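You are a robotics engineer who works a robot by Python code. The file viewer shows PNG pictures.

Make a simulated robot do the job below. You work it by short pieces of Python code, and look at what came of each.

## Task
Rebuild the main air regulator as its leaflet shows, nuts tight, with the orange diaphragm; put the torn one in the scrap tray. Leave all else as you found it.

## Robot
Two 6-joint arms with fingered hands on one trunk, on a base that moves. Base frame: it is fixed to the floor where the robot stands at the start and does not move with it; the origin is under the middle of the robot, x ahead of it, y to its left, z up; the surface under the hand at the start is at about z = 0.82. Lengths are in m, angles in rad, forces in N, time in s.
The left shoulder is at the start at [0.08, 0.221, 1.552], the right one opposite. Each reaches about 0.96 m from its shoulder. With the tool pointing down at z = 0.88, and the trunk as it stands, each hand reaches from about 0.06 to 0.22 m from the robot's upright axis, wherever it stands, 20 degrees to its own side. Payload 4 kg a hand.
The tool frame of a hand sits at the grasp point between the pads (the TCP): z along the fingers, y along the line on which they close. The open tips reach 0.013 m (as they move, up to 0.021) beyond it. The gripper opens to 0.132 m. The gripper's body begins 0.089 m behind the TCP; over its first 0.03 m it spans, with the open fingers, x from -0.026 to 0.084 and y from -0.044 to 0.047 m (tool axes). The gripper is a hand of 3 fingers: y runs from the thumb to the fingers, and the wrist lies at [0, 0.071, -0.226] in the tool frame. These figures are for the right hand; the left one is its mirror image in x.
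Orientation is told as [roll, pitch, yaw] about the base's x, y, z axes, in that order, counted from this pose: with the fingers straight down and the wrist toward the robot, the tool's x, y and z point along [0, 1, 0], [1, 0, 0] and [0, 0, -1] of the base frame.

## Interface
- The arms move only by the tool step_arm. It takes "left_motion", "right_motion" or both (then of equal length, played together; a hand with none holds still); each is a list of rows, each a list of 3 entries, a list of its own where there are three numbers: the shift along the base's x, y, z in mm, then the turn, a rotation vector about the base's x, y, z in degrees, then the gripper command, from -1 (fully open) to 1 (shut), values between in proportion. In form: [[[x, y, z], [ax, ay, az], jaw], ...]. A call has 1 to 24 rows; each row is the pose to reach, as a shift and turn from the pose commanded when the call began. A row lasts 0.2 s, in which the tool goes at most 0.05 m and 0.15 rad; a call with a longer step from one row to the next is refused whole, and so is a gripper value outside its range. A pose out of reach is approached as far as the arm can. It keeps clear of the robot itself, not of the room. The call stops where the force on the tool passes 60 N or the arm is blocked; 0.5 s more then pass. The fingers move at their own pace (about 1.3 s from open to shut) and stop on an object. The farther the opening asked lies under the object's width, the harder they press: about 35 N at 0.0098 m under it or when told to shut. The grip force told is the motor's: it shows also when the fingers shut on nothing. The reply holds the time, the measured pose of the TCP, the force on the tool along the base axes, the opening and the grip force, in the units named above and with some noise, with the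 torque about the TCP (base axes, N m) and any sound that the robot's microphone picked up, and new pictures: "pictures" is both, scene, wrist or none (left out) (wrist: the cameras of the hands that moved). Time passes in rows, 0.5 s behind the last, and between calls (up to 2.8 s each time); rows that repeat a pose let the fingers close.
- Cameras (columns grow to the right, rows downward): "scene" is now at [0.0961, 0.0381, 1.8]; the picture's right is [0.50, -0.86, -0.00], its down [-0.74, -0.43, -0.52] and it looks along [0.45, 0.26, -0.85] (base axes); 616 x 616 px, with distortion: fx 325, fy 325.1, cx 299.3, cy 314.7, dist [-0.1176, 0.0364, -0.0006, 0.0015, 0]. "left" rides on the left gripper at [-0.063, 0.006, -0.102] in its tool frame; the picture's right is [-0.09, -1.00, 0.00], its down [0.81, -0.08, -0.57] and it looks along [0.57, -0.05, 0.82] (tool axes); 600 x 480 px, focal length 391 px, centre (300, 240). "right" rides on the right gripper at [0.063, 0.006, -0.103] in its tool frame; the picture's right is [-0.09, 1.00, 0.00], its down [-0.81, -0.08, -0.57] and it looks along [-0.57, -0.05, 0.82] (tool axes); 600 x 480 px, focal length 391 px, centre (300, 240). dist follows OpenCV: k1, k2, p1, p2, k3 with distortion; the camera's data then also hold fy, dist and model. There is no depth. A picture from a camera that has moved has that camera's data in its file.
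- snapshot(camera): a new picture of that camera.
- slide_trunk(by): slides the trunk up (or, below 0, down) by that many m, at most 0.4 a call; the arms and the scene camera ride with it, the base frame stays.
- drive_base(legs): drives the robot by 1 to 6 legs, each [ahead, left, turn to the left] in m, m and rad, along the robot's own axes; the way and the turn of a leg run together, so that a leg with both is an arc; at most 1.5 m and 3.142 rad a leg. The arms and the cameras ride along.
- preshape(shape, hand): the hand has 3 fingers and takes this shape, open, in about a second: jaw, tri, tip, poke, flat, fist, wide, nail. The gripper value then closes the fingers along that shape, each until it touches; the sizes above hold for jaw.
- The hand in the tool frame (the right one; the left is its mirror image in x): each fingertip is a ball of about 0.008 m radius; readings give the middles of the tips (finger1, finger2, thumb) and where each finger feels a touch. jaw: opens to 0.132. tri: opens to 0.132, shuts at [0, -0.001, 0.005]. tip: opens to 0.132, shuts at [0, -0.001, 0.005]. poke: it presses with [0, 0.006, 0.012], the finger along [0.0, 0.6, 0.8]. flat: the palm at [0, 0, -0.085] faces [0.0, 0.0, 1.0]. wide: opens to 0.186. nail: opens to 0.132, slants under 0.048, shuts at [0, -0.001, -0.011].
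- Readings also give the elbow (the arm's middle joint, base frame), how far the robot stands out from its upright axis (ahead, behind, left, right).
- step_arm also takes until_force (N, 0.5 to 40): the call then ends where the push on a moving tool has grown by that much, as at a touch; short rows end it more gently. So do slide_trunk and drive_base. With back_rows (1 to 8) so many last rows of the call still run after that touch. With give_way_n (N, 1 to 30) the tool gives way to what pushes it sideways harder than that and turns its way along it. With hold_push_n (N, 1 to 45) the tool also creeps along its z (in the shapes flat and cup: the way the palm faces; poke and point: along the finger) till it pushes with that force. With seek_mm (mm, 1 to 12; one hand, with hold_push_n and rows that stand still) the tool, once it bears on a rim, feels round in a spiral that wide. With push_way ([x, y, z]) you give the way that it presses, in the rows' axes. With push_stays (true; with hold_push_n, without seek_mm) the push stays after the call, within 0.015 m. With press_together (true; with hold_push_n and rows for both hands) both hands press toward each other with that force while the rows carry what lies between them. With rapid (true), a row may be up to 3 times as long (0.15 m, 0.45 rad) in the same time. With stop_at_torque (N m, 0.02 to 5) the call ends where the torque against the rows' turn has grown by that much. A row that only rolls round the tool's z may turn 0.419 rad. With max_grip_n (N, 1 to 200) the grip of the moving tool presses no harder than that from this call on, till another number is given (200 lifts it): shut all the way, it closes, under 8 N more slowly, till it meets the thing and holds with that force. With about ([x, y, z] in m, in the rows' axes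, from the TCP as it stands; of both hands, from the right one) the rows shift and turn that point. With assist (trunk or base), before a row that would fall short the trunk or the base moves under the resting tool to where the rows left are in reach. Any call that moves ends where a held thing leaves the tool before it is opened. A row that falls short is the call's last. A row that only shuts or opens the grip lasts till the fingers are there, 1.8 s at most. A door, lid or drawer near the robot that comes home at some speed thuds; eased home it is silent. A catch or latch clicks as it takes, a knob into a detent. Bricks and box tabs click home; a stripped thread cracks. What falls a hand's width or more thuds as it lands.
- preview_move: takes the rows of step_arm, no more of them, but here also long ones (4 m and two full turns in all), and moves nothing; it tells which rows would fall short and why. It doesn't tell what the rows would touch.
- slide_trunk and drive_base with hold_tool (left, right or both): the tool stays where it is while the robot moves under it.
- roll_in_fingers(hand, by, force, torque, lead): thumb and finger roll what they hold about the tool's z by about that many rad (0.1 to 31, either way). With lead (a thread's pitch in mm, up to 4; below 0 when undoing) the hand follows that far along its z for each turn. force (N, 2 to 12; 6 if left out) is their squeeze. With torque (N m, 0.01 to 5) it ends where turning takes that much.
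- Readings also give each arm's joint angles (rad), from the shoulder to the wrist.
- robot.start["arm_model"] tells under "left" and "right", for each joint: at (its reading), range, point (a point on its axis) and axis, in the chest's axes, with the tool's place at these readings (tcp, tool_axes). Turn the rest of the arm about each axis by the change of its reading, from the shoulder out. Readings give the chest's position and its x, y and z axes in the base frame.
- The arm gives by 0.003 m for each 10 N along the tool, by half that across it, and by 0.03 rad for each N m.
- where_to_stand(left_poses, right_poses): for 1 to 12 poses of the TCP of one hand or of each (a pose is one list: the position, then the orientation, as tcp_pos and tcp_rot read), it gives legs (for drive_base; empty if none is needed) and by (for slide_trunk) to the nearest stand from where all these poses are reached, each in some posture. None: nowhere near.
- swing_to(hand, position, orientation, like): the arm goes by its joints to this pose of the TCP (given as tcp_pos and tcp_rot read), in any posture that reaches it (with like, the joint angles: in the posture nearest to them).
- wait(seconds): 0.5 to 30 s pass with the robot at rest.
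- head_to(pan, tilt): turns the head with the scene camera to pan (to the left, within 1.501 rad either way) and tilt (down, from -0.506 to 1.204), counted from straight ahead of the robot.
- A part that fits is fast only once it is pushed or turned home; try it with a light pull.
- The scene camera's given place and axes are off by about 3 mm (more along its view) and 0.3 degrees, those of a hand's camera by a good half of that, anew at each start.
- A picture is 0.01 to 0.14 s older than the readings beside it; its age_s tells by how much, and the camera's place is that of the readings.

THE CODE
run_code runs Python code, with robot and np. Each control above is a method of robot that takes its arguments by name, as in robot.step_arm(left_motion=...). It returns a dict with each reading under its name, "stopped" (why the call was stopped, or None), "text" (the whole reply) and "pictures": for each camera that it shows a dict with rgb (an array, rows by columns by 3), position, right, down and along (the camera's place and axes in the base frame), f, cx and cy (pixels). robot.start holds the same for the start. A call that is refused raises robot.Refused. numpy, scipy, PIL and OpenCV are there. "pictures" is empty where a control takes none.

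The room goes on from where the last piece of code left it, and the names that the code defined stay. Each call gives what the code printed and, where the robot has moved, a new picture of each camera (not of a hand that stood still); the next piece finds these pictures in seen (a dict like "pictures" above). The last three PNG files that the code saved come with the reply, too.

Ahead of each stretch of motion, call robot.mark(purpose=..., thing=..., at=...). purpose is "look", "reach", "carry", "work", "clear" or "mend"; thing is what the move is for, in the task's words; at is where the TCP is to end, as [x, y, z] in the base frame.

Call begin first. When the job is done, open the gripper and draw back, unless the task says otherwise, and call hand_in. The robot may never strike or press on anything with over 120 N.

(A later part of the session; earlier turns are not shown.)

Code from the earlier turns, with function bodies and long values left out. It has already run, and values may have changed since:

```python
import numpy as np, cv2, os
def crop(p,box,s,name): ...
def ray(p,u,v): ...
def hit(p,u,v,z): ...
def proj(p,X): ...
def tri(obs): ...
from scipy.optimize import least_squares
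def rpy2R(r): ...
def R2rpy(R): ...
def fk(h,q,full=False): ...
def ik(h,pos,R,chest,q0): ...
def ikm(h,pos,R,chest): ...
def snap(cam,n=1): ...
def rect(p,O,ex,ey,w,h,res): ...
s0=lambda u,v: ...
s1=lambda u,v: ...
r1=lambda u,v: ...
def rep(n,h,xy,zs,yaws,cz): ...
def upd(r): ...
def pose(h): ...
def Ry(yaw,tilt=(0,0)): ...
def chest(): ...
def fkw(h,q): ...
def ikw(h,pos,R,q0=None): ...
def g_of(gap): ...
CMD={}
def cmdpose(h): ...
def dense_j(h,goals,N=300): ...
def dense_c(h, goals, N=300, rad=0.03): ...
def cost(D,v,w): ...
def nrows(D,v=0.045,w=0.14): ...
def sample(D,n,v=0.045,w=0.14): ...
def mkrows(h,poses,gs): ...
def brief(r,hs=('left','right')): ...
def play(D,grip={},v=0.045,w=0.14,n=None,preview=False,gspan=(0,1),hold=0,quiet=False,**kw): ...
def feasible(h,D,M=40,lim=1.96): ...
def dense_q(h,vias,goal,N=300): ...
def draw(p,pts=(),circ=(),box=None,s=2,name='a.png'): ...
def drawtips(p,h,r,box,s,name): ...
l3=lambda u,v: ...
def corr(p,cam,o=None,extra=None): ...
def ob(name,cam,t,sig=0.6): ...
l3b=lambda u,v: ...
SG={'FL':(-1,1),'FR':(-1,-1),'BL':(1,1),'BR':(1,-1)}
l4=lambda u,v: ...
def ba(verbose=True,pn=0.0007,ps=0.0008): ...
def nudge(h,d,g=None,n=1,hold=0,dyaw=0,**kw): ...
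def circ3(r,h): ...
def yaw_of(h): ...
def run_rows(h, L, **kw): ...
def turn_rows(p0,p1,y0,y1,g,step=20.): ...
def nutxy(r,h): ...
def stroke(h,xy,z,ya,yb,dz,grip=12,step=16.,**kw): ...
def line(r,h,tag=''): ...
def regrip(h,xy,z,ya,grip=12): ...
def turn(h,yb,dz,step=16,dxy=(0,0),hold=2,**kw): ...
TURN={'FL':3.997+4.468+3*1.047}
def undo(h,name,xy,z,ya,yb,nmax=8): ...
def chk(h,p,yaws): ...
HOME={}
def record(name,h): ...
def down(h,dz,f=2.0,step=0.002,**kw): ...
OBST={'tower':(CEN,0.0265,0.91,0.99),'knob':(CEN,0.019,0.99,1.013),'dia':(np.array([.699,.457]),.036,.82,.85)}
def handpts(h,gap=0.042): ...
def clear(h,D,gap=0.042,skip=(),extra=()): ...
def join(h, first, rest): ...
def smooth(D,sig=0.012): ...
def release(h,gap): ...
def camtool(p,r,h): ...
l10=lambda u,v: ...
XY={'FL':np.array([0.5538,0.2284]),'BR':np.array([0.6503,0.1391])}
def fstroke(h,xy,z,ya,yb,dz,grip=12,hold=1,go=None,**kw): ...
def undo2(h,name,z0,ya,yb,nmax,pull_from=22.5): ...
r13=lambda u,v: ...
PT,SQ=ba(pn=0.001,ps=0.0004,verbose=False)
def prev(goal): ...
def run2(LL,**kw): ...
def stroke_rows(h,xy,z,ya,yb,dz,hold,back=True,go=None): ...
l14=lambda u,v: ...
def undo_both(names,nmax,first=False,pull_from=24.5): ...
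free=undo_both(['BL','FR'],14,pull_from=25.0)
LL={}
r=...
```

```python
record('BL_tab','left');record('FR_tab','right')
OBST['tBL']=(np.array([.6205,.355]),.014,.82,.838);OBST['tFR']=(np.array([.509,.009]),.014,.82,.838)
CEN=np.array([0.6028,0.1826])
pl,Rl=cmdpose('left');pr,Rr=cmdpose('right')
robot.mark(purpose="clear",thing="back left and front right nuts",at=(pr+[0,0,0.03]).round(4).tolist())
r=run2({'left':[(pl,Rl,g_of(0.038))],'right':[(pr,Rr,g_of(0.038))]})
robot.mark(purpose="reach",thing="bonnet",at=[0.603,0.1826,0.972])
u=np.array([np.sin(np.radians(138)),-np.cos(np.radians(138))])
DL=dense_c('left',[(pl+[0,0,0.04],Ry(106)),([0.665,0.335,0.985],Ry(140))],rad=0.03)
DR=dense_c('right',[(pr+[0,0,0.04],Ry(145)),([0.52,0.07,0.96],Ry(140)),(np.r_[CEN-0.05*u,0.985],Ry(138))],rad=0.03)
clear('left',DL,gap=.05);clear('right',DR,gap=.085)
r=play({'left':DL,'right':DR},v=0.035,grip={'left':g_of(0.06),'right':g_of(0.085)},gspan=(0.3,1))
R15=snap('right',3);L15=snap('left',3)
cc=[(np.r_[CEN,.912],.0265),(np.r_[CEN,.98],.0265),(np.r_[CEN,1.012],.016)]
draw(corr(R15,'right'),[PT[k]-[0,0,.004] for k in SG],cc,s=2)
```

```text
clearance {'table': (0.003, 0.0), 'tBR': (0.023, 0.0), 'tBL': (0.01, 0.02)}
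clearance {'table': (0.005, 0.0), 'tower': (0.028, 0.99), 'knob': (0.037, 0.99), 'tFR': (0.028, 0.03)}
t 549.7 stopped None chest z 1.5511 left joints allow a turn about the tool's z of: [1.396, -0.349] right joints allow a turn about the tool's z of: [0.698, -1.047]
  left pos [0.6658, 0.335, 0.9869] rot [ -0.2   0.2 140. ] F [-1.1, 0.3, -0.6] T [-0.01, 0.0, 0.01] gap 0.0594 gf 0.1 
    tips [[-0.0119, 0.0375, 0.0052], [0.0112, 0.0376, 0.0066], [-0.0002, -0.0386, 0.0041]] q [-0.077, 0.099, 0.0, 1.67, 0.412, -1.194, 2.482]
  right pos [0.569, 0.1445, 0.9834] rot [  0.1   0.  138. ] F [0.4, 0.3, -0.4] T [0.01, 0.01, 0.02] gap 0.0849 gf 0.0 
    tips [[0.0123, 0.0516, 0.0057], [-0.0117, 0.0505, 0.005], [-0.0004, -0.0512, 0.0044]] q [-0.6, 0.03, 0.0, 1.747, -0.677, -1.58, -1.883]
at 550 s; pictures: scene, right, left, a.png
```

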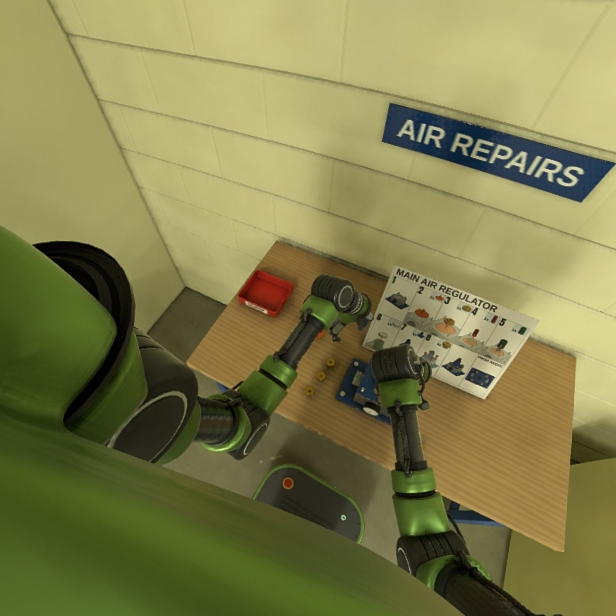

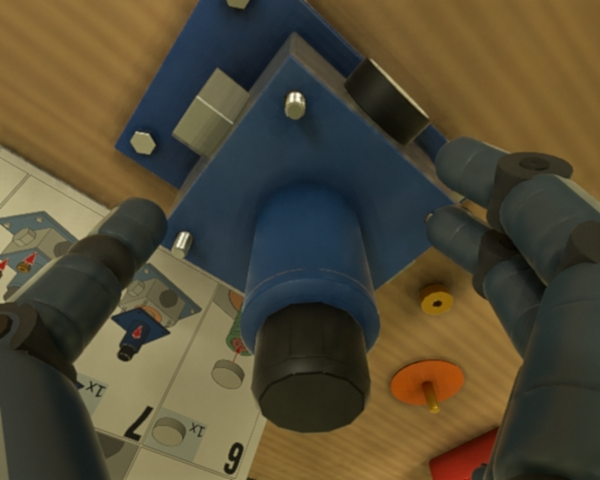

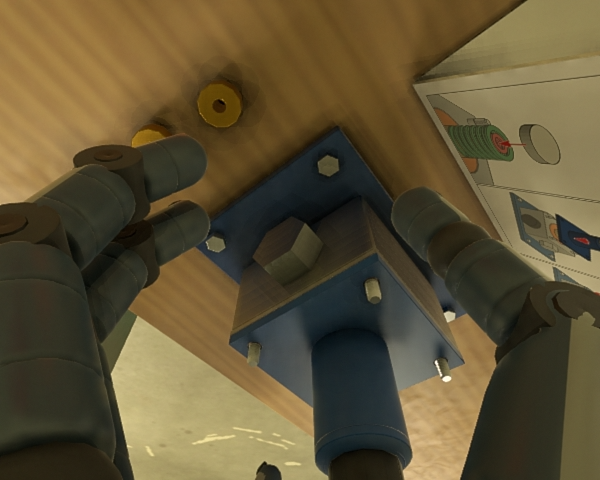

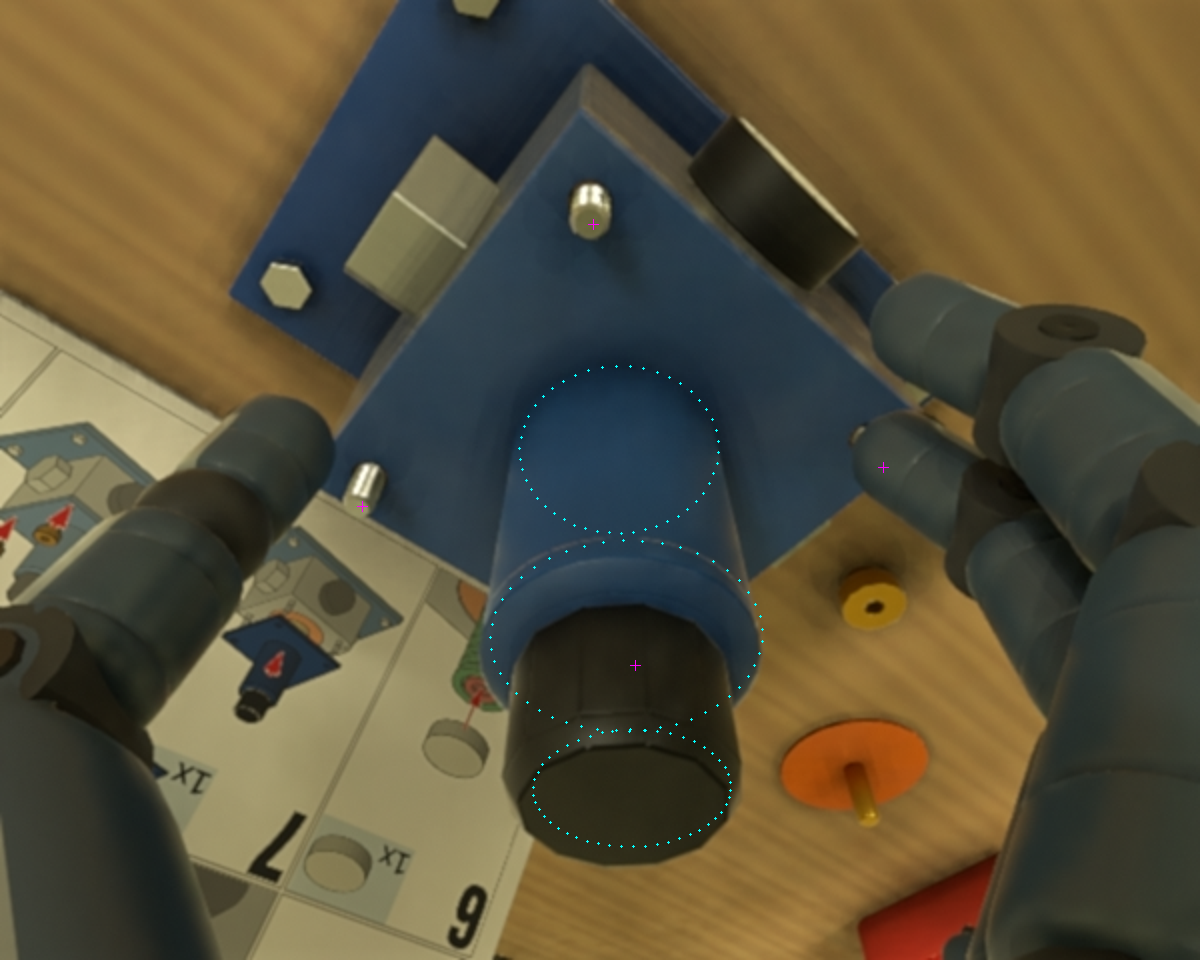

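```python
tB=np.r_[CEN+[0.0006,0.0002],0.970]
r=play({'right':dense_c('right',[(tB,Ry(138))])},v=0.02,grip={'right':g_of(0.07)},gspan=(0.4,1),quiet=True)
r=run_rows('right',[(tB,Ry(138),1.0)]*4,max_grip_n=30);line(r,'right','grip');print(r['right_touch'])
record('bon_home','right')
c,rad=circ3(r,'right')
if np.linalg.norm(c)<0.004:
    robot.mark(purpose="carry",thing="bonnet",at=[0.60,-0.09,0.885])
    r=run_rows('right',[(tB+[0,0,0.004*(i+1)],Ry(138),1.0) for i in range(7)]+[(tB+[0,0,0.028],Ry(138),1.0)]*2,until_force=15);brief(r,['right'])
L16=snap('left',2);crop(L16,(200,180,500,480),3,'a.png')
```

```text
grip t554.1  pos [0.6034, 0.1818, 0.9675] err [ 0.  -1.  -2.5] rot [  0.1  -0.1 138. ] Fm [0.23, -0.3, -0.08] T [-0.02, -0.02, -0.04] gf 30.2 nut [0.6036 0.1841] c [-1.9  1.3] rad 31.9
[[0.0082, 0.0256, 0.0054], [-0.0102, 0.0273, 0.0045], [-0.0002, -0.0248, 0.0033]]
t 556.5 stopped None chest z 1.5518 left_mean force: [0.02, -0.16, -0.08] right_mean force: [-0.17, 0.03, -4.65] right_touch: [[0.0095, 0.0262, 0.005], [-0.0092, 0.0275, 0.0045], [0.0007, -0.0233, 0.0029]] right joints allow a turn about the tool's z of: [0.698, -1.047]
  right pos [0.6026, 0.1835, 0.9972] rot [  0.1   0.1 138. ] F [0.6, 0.4, -4.1] T [0.0, 0.0, 0.0] gap 0.0451 gf 29.6 
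    tips [[0.0124, 0.0299, 0.0049], [-0.0114, 0.0318, 0.0047], [0.0004, -0.0305, 0.003]] q [-0.632, 0.164, 0.0, 1.621, -0.682, -1.604, -1.866]
at 557 s; pictures: scene, right, a.png
```

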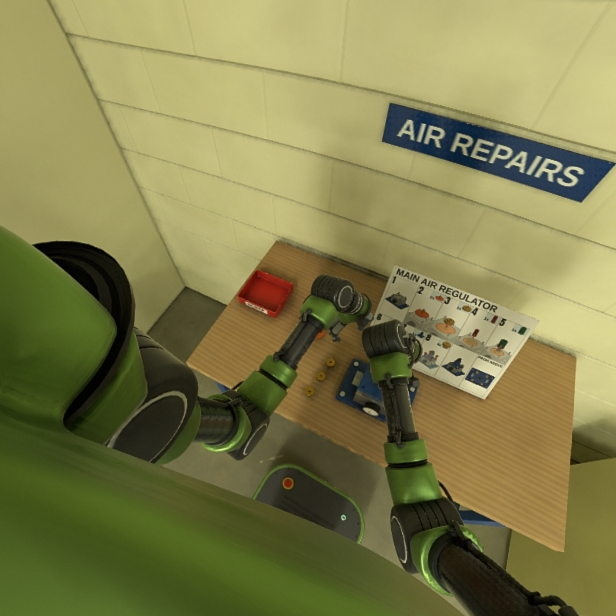

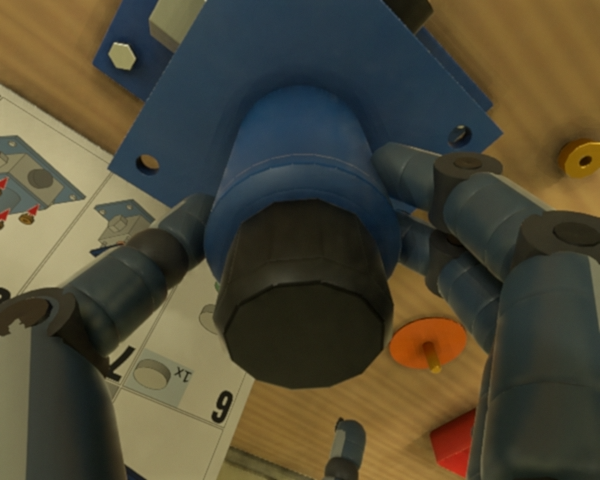

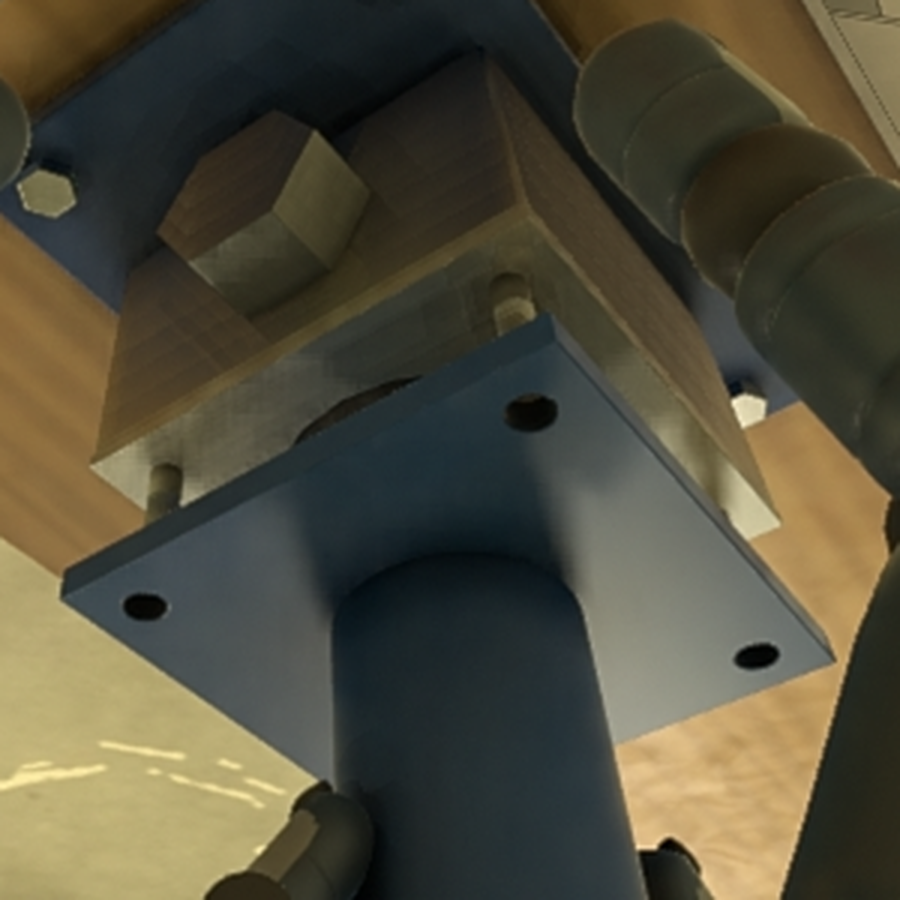

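```python
record('bon_28','right');HOME['bon_28']['L']=L16
r=run_rows('right',[(tB+[0,0,0.028+0.008*(i+1)],Ry(138),1.0) for i in range(8)]+[(tB+[0,0,0.092],Ry(138),1.0)]*2);brief(r,['right'])
record('bon_92','right')
L17=snap('left',3);crop(L17,(200,180,500,480),3,'a.png')
```

```text
t 558.7 stopped None chest z 1.5518 left_mean force: [-0.01, 0.21, -0.03] right_mean force: [0.17, -0.17, -4.74] right_touch: [[0.0097, 0.0261, 0.0051], [-0.0085, 0.0262, 0.005], [0.0004, -0.024, 0.0035]] right joints allow a turn about the tool's z of: [0.349, -1.047]
  right pos [0.6034, 0.1818, 1.0609] rot [  0.1   0.1 138. ] F [0.0, 0.4, -5.5] T [0.01, 0.04, 0.02] gap 0.0451 gf 30.0 
    tips [[0.0124, 0.0299, 0.0049], [-0.0114, 0.0318, 0.0047], [0.0004, -0.0305, 0.003]] q [-0.63, 0.195, 0.0, 1.77, -0.695, -1.742, -1.981]
at 559 s; pictures: scene, right, a.png
```

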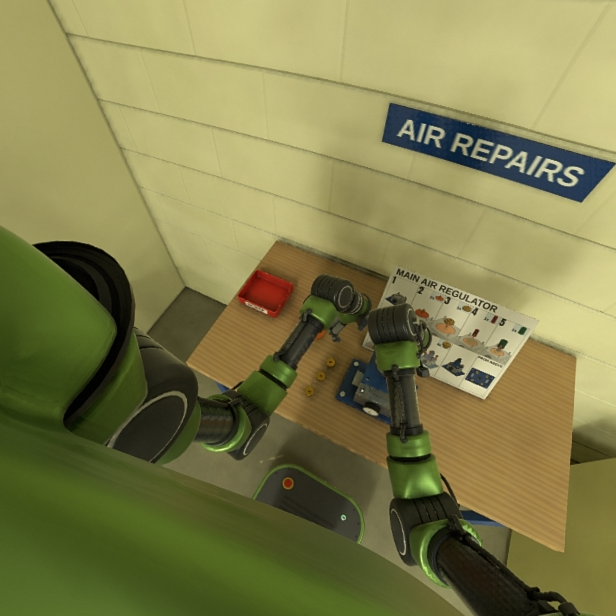

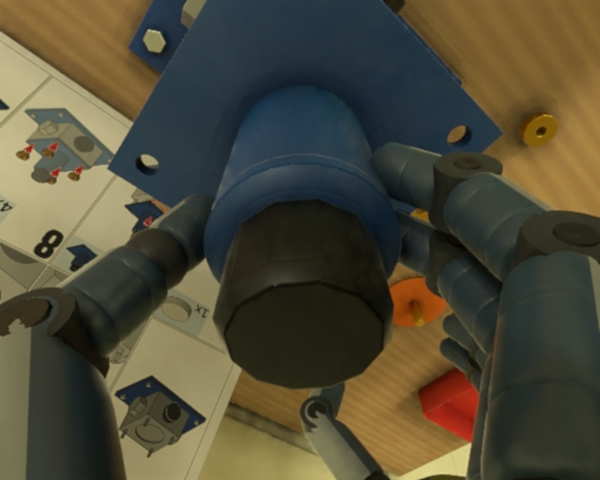

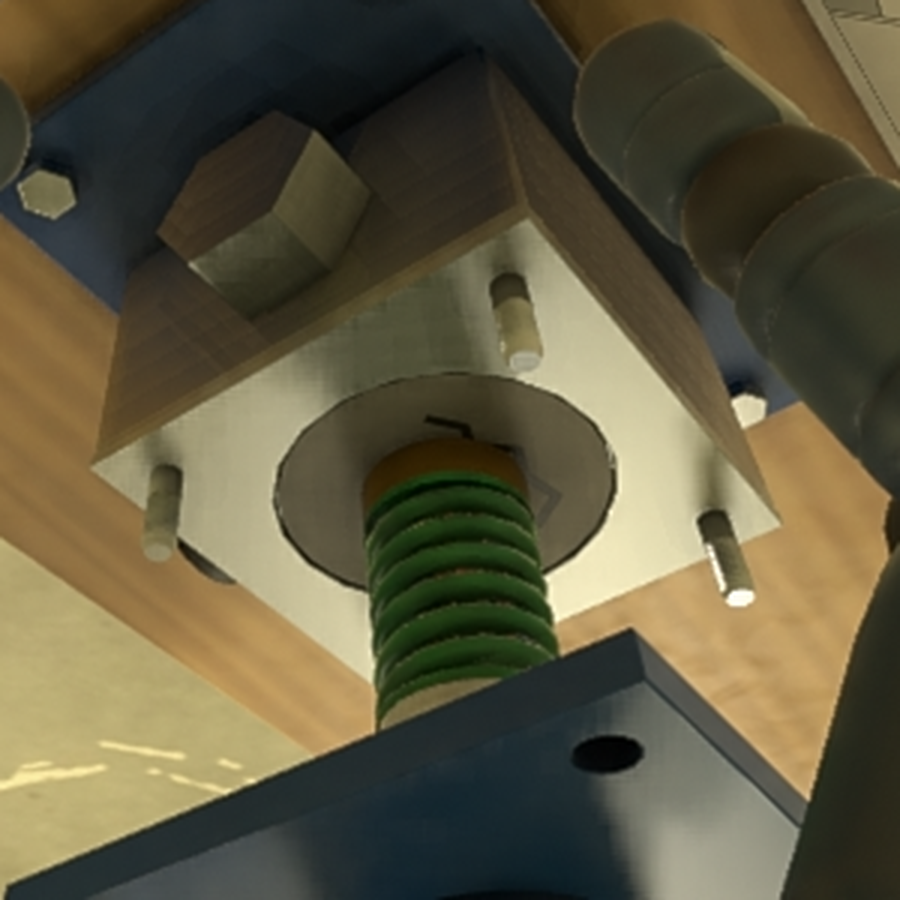

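```python
Lc=corr(L17,'left');cam=Lc['position'];dirn=(cam[:2]-CEN)/np.linalg.norm(cam[:2]-CEN)
for z in [.906,.916,.95,.96,.97,.98]: print(z,(proj(Lc,np.r_[CEN+0.017*dirn,z])-[200,180])*3)
d=ray(Lc,200+462/3,180+683/3);t=(np.linalg.norm(cam[:2]-CEN)-0.017)/np.linalg.norm(d[:2]);zs=(cam+t*d)[2];print('spring top',zs)
if zs<0.975:
    DR=dense_c('right',[([0.603,0.07,1.062],Ry(138)),([0.60,-0.085,1.0],Ry(138)),([0.60,-0.09,0.93],Ry(138)),([0.60,-0.09,0.897],Ry(138))],rad=0.05)
    r=play({'right':DR},v=0.035)
    r=down('right',-0.022,f=4.0,step=0.002)
    L18=snap('left',3);crop(L18,(230,220,490,480),4,'a.png')
```

```text
0.906 [443.5451 458.3451]
0.916 [448.3222 492.8674]
0.95 [467.0705 628.357 ]
0.96 [473.4666 674.5802]
0.97 [480.3452 724.2904]
0.98 [487.7631 777.8976]
spring top 0.9615010621918121
t 561.8 stopped None chest z 1.5518 right_touch: [[0.0081, 0.0262, 0.0049], [-0.0092, 0.0271, 0.0053], [-0.0001, -0.0245, 0.0026]] right joints allow a turn about the tool's z of: [1.745, -0.349]
  right pos [0.5983, -0.0908, 0.8967] rot [  0.1   0.  138. ] F [-0.1, 0.1, -5.8] T [-0.03, 0.0, 0.0] gap 0.0449 gf 30.0 
    tips [[0.0124, 0.0299, 0.0049], [-0.0121, 0.0307, 0.0052], [0.0004, -0.0305, 0.003]] q [0.035, -0.068, 0.0, 1.599, -0.508, -1.018, -2.288]
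t 564.1 stopped stopped in row 9 (right hand): the force on the tool changed by as much as was asked; the commanded pose now lies on the row's line, as far along as the tool got chest z 1.5518 right_touch: [[0.0094, 0.0264, 0.0042], [-0.0098, 0.027, 0.0051], [-0.0004, -0.0235, 0.0029]] right joints allow a turn about the tool's z of: [1.92, -0.349] stopped in row 9 (right hand): the force on the tool changed by as much as was asked; the commanded pose now lies on the row's line, as far along as the tool got
  right pos [0.6, -0.0906, 0.8835] rot [  0.1  -0.2 138. ] F [0.3, 0.0, -3.1] T [0.04, 0.06, 0.01] gap 0.0449 gf 29.2 
    tips [[0.0124, 0.0299, 0.0049], [-0.0121, 0.0307, 0.0052], [0.0004, -0.0305, 0.003]] q [0.038, -0.058, 0.0, 1.55, -0.515, -0.986, -2.271]
at 564 s; pictures: scene, right, a.png
```

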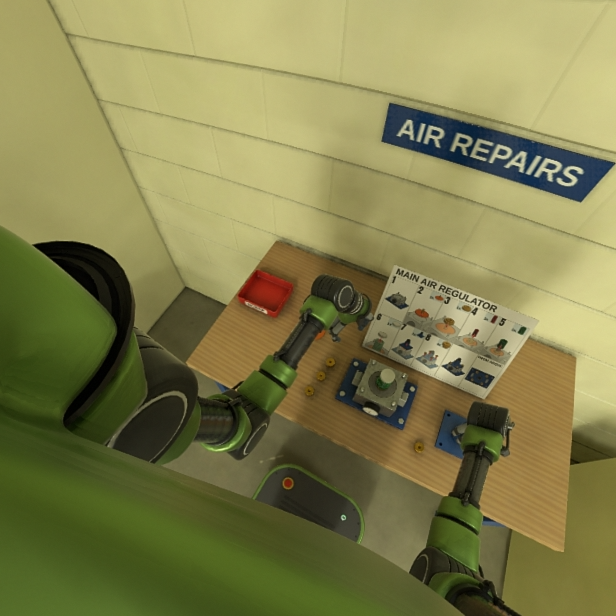

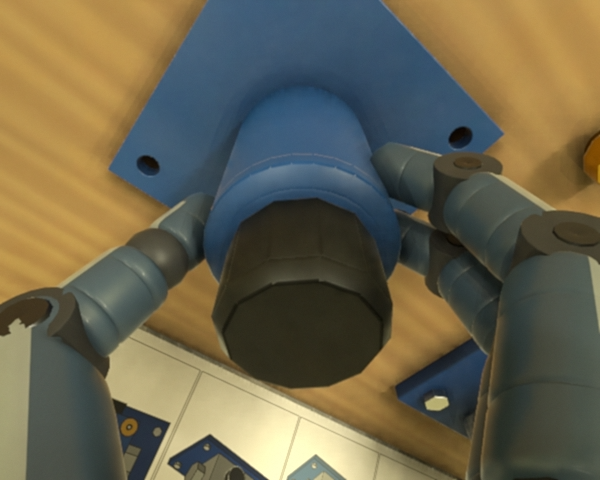

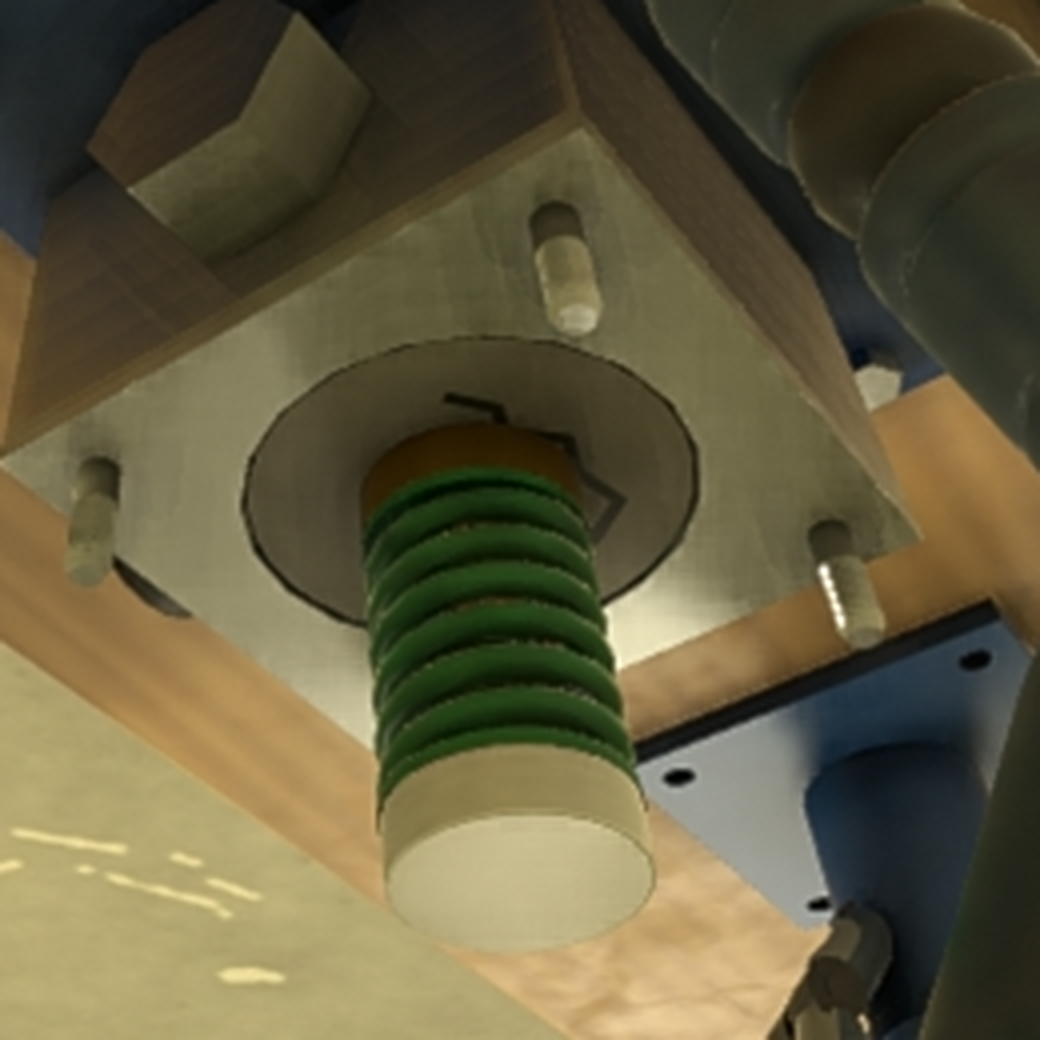

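```python
def fitcirc(p,uv,z=None,c=None,rad=None,x0=None):
    x0=np.array(x0 if x0 is not None else np.r_[CEN,0.93,0.017],float)
    if c is not None: x0[:2]=c
    if z is not None: x0[2]=z
    if rad is not None: x0[3]=rad
    fr=[i for i,k in enumerate([c,c,z,rad]) if k is None]
    def f(y):
        x=x0.copy();x[fr]=y
        return np.array([np.linalg.norm(hit(p,u,v,x[2])[:2]-x[:2])-x[3] for u,v in uv])*1000
    s=least_squares(f,x0[fr],x_scale=1e-3);x=x0.copy();x[fr]=s.x;return x,np.abs(s.fun).max().round(2)
Lc=corr(L18,'left');cv=lambda L:[(230+u/4-.375,220+v/4-.375) for u,v in L]
for n,(u,v) in dict(BL=(577,320),FL=(86,573),BR=(866,636)).items(): print(n,hit(Lc,*cv([(u,v)])[0],0.9255),PT[n])
rec=cv([(243,500),(290,402),(380,352),(480,336),(580,345),(660,390),(700,478),(670,555),(610,606),(300,590),(365,628)])
x,e=fitcirc(Lc,rec,z=0.905);print('recess',x,e);cc=x[:2]
cap=cv([(386,880),(420,840),(470,820),(530,814),(600,826),(656,873),(630,917),(560,947),(490,949),(420,925)])
print('cap top',fitcirc(Lc,cap,c=cc,x0=np.r_[cc,.97,.017]),fitcirc(Lc,cap,z=.972))
for n,pts in dict(capbot=[(510,744),(440,760),(590,757)],sprbot=[(470,468),(410,481),(540,477)],seatbot=[(475,422),(410,435),(545,434)]).items(): print(n,fitcirc(Lc,cv(pts),c=cc,rad=0.017))
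draw(Lc,[],[(np.r_[cc,.905],x[3]),(np.r_[cc,.972],.017),(np.r_[cc,.915],.017),(np.r_[cc,.905],.017)],box=(230,220,490,480),s=4)
```

```text
BL [0.6485 0.2331 0.9255] [0.6475 0.2313 0.9302]
FL [0.5554 0.2292 0.9255] [0.5543 0.2267 0.9302]
BR [0.6538 0.1395 0.9255] [0.6521 0.138  0.9302]
recess [0.6058 0.186  0.905  0.0405] 1.09
cap top (array([0.6058, 0.186 , 0.9736, 0.0186]), np.float64(1.09)) (array([0.604 , 0.1833, 0.972 , 0.0188]), np.float64(1.03))
capbot (array([0.6058, 0.186 , 0.9448, 0.017 ]), np.float64(5.18))
sprbot (array([0.6058, 0.186 , 0.9119, 0.017 ]), np.float64(0.86))
seatbot (array([0.6058, 0.186 , 0.9016, 0.017 ]), np.float64(0.84))
at 564 s; pictures: a.png
```

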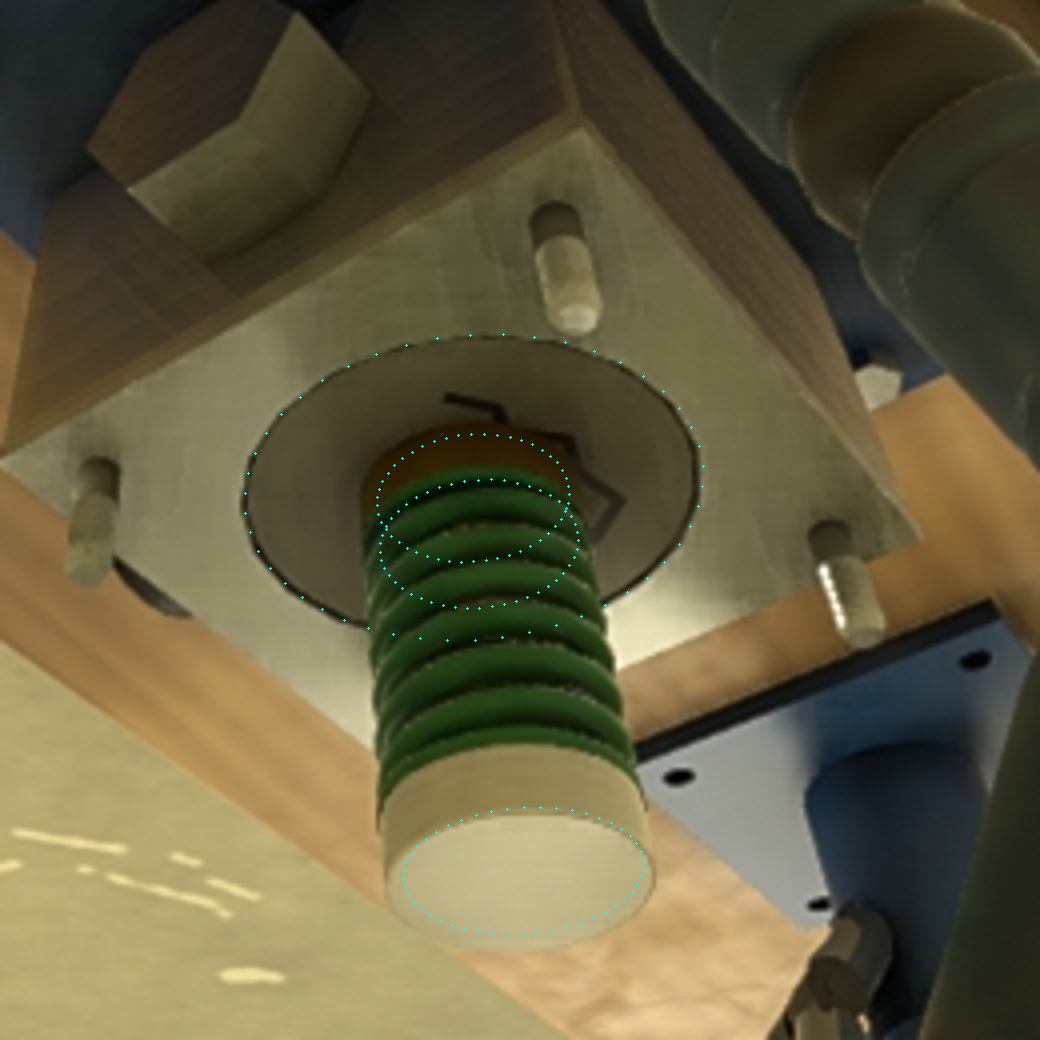

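```python
record('bon_tab','right')
OBST.pop('tower');OBST.pop('knob');OBST['stack']=(CEN,.019,.905,.974)
robot.mark(purpose="reach",thing="spring cap",at=[0.603,0.183,0.974])
CMD.pop('left',None)
DL=dense_c('left',[([0.625,0.235,1.012],Ry(112)),([0.605,0.184,1.002],Ry(100))],rad=0.04);clear('left',DL,gap=.055)
r=play({'left':DL},v=0.03,grip={'left':g_of(0.052)})
L19=snap('left',3)
draw(corr(L19,'left'),[np.r_[PT[k][:2],.9255] for k in SG],[(np.r_[CEN,.905],.0405),(np.r_[CEN,.973],.019)],box=(150,20,470,300),s=4)
```

```text
clearance {'stack': (0.018, 0.91)}
t 566.9 stopped None chest z 1.5518 right_touch: [[0.009, 0.0269, 0.0054], [-0.0091, 0.0272, 0.0043], [0.0, -0.0243, 0.0028]] left joints allow a turn about the tool's z of: [0.873, -0.698]
  left pos [0.6055, 0.1864, 1.0029] rot [  0.   -0.1 100.3] F [0.1, 0.5, 0.2] T [-0.04, 0.01, 0.0] gap 0.0525 gf 0.1 
    tips [[-0.012, 0.034, 0.0046], [0.0124, 0.0341, 0.0049], [0.0002, -0.0343, 0.0037]] q [-0.372, 0.133, 0.0, 1.681, 0.586, -1.426, 2.15]
at 567 s; pictures: scene, left, a.png
```

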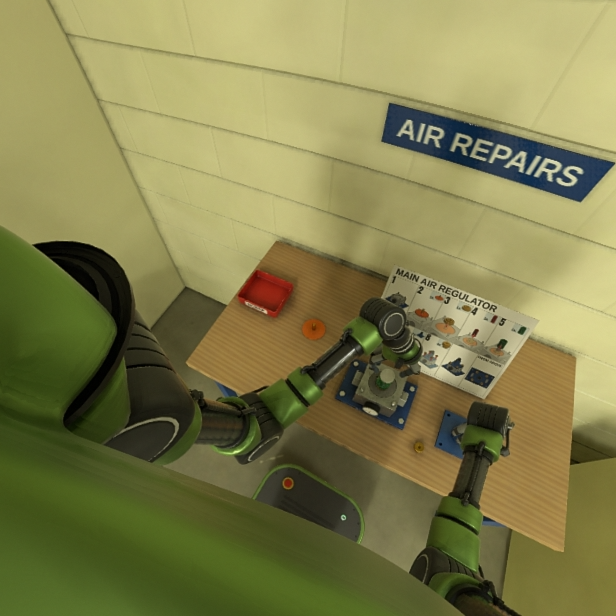

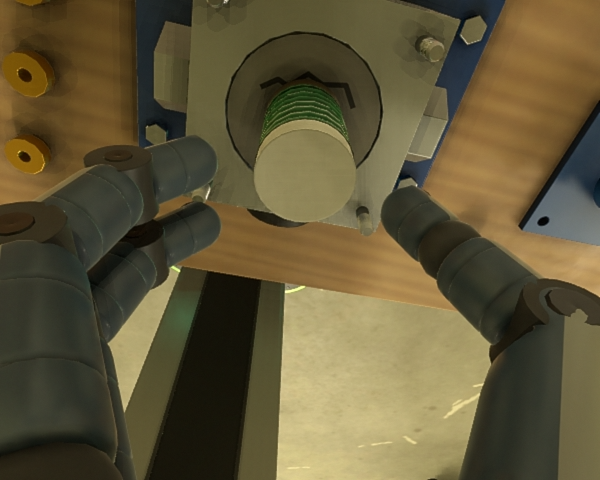

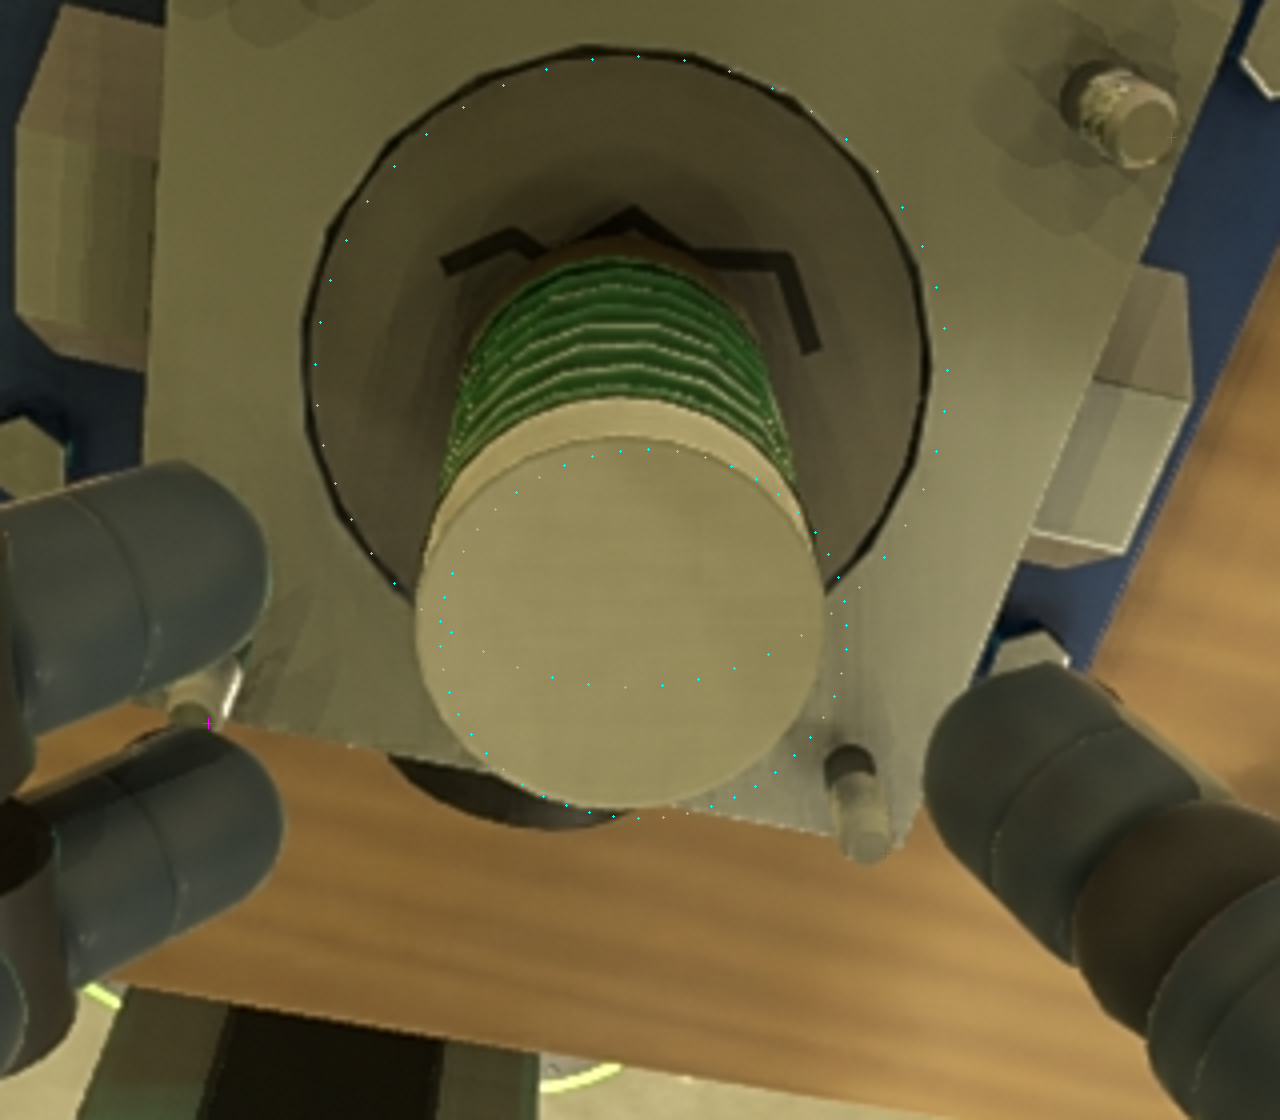

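```python
from scipy.ndimage import map_coordinates
def toolcam(h,p,at=None):
    m=-1 if h=='left' else 1;pos,R=at or cmdpose(h)
    rt=np.array([-0.0922,m*0.9957,0.0]);al=np.array([-m*0.5733,-0.0530,0.8177]);al/=np.linalg.norm(al);rt-=al*(al@rt);rt/=np.linalg.norm(rt);dn=np.cross(al,rt)
    q=dict(p);q['position']=pos+R@np.array([m*0.063,0.006,-0.1022 if h=='left' else -0.1029]);q['right']=R@rt;q['down']=R@dn;q['along']=R@al
    return corr(q,h)
def edgefit(p,x0,free=(0,1,2),win=5,arc=None,iters=3,thr=3,pol=0,ret=False):
    x=np.array(x0,float);im=cv2.GaussianBlur(p['rgb'].astype(np.float32),(0,0),0.6);free=list(free)
    a=np.linspace(0,2*np.pi,90,endpoint=False)
    for it in range(iters):
        cs=np.c_[np.cos(a),np.sin(a),0*a];uv=proj(p,x[:3]+x[3]*cs);tn=np.roll(uv,-1,0)-np.roll(uv,1,0);n=np.c_[tn[:,1],-tn[:,0]];n/=np.linalg.norm(n,axis=1)[:,None]
        n*=np.sign(((uv-uv.mean(0))*n).sum(1))[:,None]
        w=win if it==0 else max(1.5,win/2/it);ts=np.arange(-w-0.5,w+0.51,0.25);pts=[]
        for k in range(len(a)):
            ang=np.degrees(np.arctan2(-(uv[k,1]-uv[:,1].mean()),uv[k,0]-uv[:,0].mean()))%360
            if arc is not None and not any(lo<=ang<=hi for lo,hi in arc): continue
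            S=uv[k]+ts[:,None]*n[k]
            if S.min()<1 or S[:,0].max()>598 or S[:,1].max()>478: continue
            pr=np.stack([map_coordinates(im[...,c],[S[:,1],S[:,0]],order=1) for c in range(3)],1);df=pr[4:]-pr[:-4];g=np.linalg.norm(df,axis=1)
            if pol: g=np.maximum(0,pol*df.sum(1)/1.7)
            j=g.argmax()
            if g[j]>thr and 0<j<len(g)-1: pts.append(uv[k]+ts[j+2]*n[k])
        def f(y):
            xx=x.copy();xx[free]=y;return np.array([np.linalg.norm(hit(p,u,v,xx[2])[:2]-xx[:2])-xx[3] for u,v in pts])*1000
        s=least_squares(f,x[free],x_scale=1e-3,loss='cauchy',f_scale=0.25);x[free]=s.x
    print('fit',x,'n',len(pts),'med res mm',np.median(np.abs(s.fun)).round(2))
    return x
def intool(h,X,at=None):
    pos,R=at or cmdpose(h);return R.T@(np.array(X[:3])-pos)
# check the tool camera against the gripped nuts
for k in ['FL_tab','BR_tab','BL_tab','FR_tab']:
    H=HOME[k];h='right' if k=='FR_tab' else 'left';Lc=toolcam(h,H['pic'],H['cmd'])
    x=edgefit(Lc,np.r_[H['cmd'][0],.0136],free=(0,1,2),win=8,arc=[(200,340),(50,130)]);print(k,intool(h,x,H['cmd'])*1000,circ3(H['r'],h)[0]*1000,'z',H['meas'][0][2])
Lc=toolcam('left',L19)
xc=edgefit(Lc,[.6035,.183,.972,.019],free=(0,1,2),win=8,arc=[(0,20),(160,360)]);xc=edgefit(Lc,xc,win=3);print(intool('left',xc))
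xr=edgefit(Lc,[.6035,.183,.904,.0405],free=(0,1,3),win=8,arc=[(0,220),(320,360)],pol=1);print(intool('left',xr))
draw(Lc,[],[(xc[:3],xc[3]),(xr[:3],xr[3])],box=(150,20,470,300),s=4)
```

```text
fit [0.4997 0.3675 0.8381 0.0136] n 51 med res mm 0.11
FL_tab [-1.1634  1.7019 -0.77  ] [-0.2112  1.3503] z 0.8373
fit [0.5581 0.3595 0.832  0.0136] n 49 med res mm 0.12
BR_tab [2.7956 1.3694 3.0637] [0.1568 0.8529] z 0.8351
fit [0.6166 0.3545 0.8351 0.0136] n 50 med res mm 0.11
BL_tab [3.8539 0.4642 1.6629] [1.5969 0.7377] z 0.8368
fit [0.5076 0.0092 0.8423 0.0136] n 46 med res mm 0.11
FR_tab [ 0.771   1.4136 -3.6439] [-0.3029  1.2687] z 0.8387
fit [0.603  0.182  0.9737 0.019 ] n 56 med res mm 0.11
fit [0.6032 0.1821 0.9739 0.019 ] n 84 med res mm 0.09
[ 0.0021 -0.0016  0.0281]
fit [0.6026 0.1816 0.904  0.0406] n 64 med res mm 0.12
[ 0.0028 -0.0019  0.098 ]
at 567 s; pictures: a.png
```

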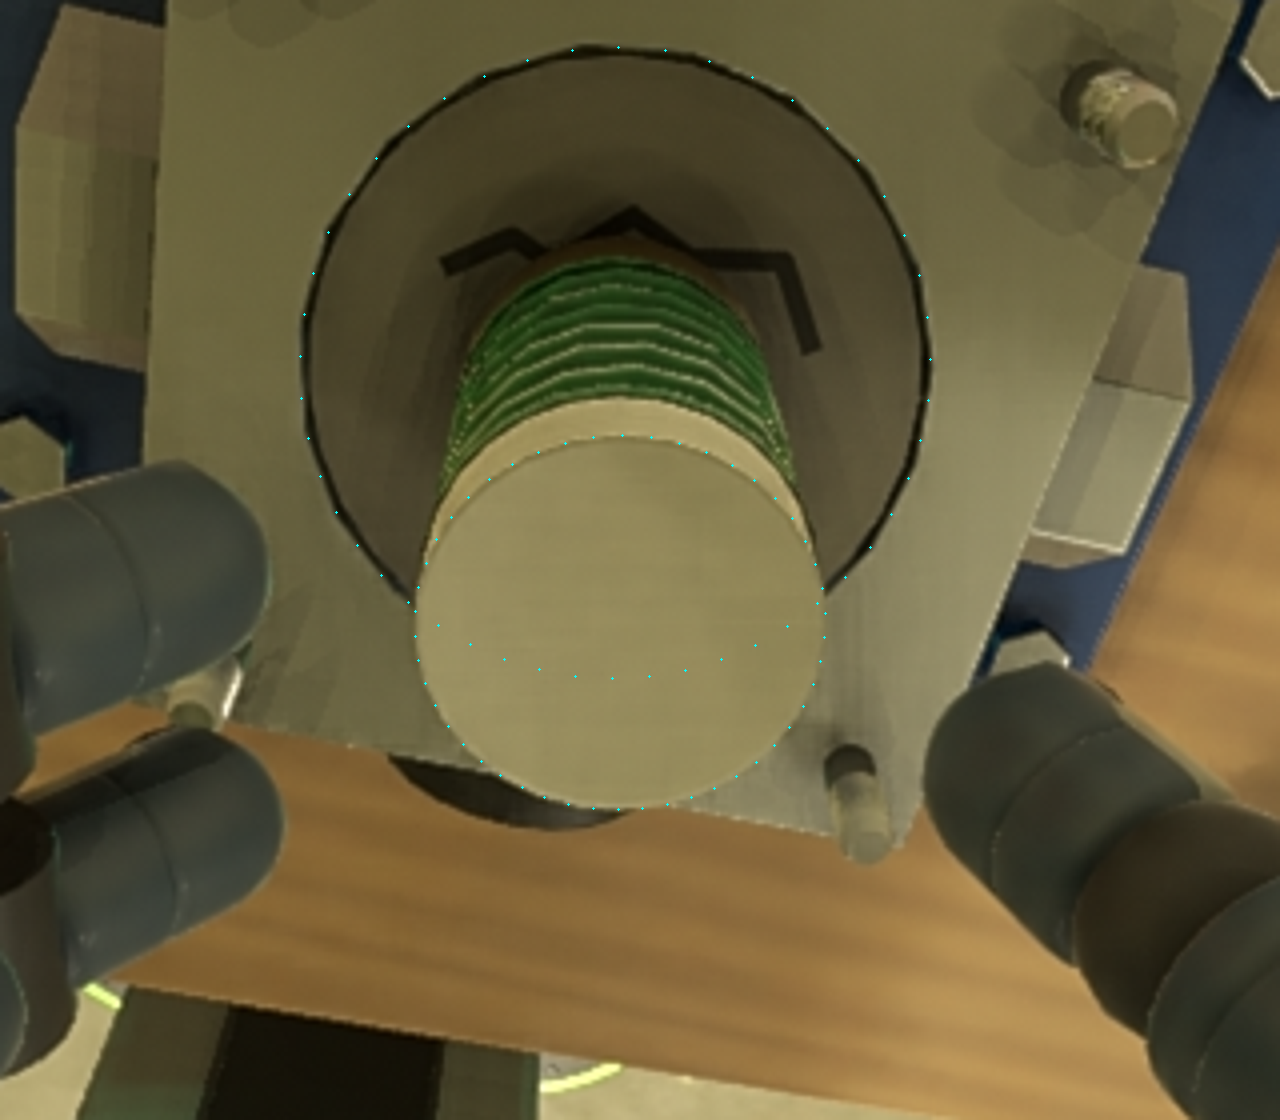

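```python
def align(h,X,want):
    pos,R=cmdpose(h);return np.array(X[:3])-R@np.array(want)
def close(h,f,hold=3):
    p0,R=cmdpose(h);r=run_rows(h,[(p0,R,1.0)]*hold,max_grip_n=f);line(r,h,'grip');print('   touch',r.get(h+'_touch'),'gap',r[h+'_finger_gap']);return r
t=align('left',xc,[0,0.0008,0.0006]);print(t)
r=play({'left':dense_c('left',[(t+[0,0,0.012],Ry(100)),(t,Ry(100))],rad=.008)},v=0.012,grip={'left':g_of(0.044)},gspan=(0.3,1),quiet=True)
r=close('left',7)
L20=snap('left',3);Lc=toolcam('left',L20)
x=edgefit(Lc,xc,win=6,arc=[(215,325),(50,130)]);print(intool('left',x))
draw(Lc,[],[(x[:3],x[3])],box=(150,70,470,320),s=4)
```

```text
[0.6033 0.1813 0.9745]
grip t569.6  pos [0.6017, 0.183, 0.9756] err [-1.6  1.7  1.1] rot [  0.   -0.2 100.2] Fm [-0.13, 0.03, 0.36] T [0.02, 0.0, -0.01] gf 6.6 nut [0.6013 0.1844] c [0.2 1.4] rad 25.2
   touch [[-0.0091, 0.0192, 0.0052], [0.0093, 0.0189, 0.0046], [0.0004, -0.0165, 0.0036]] gap 0.0326
fit [0.6035 0.1832 0.9733 0.019 ] n 42 med res mm 0.07
[-0.0005  0.0019  0.0012]
at 570 s; pictures: scene, left, a.png
```

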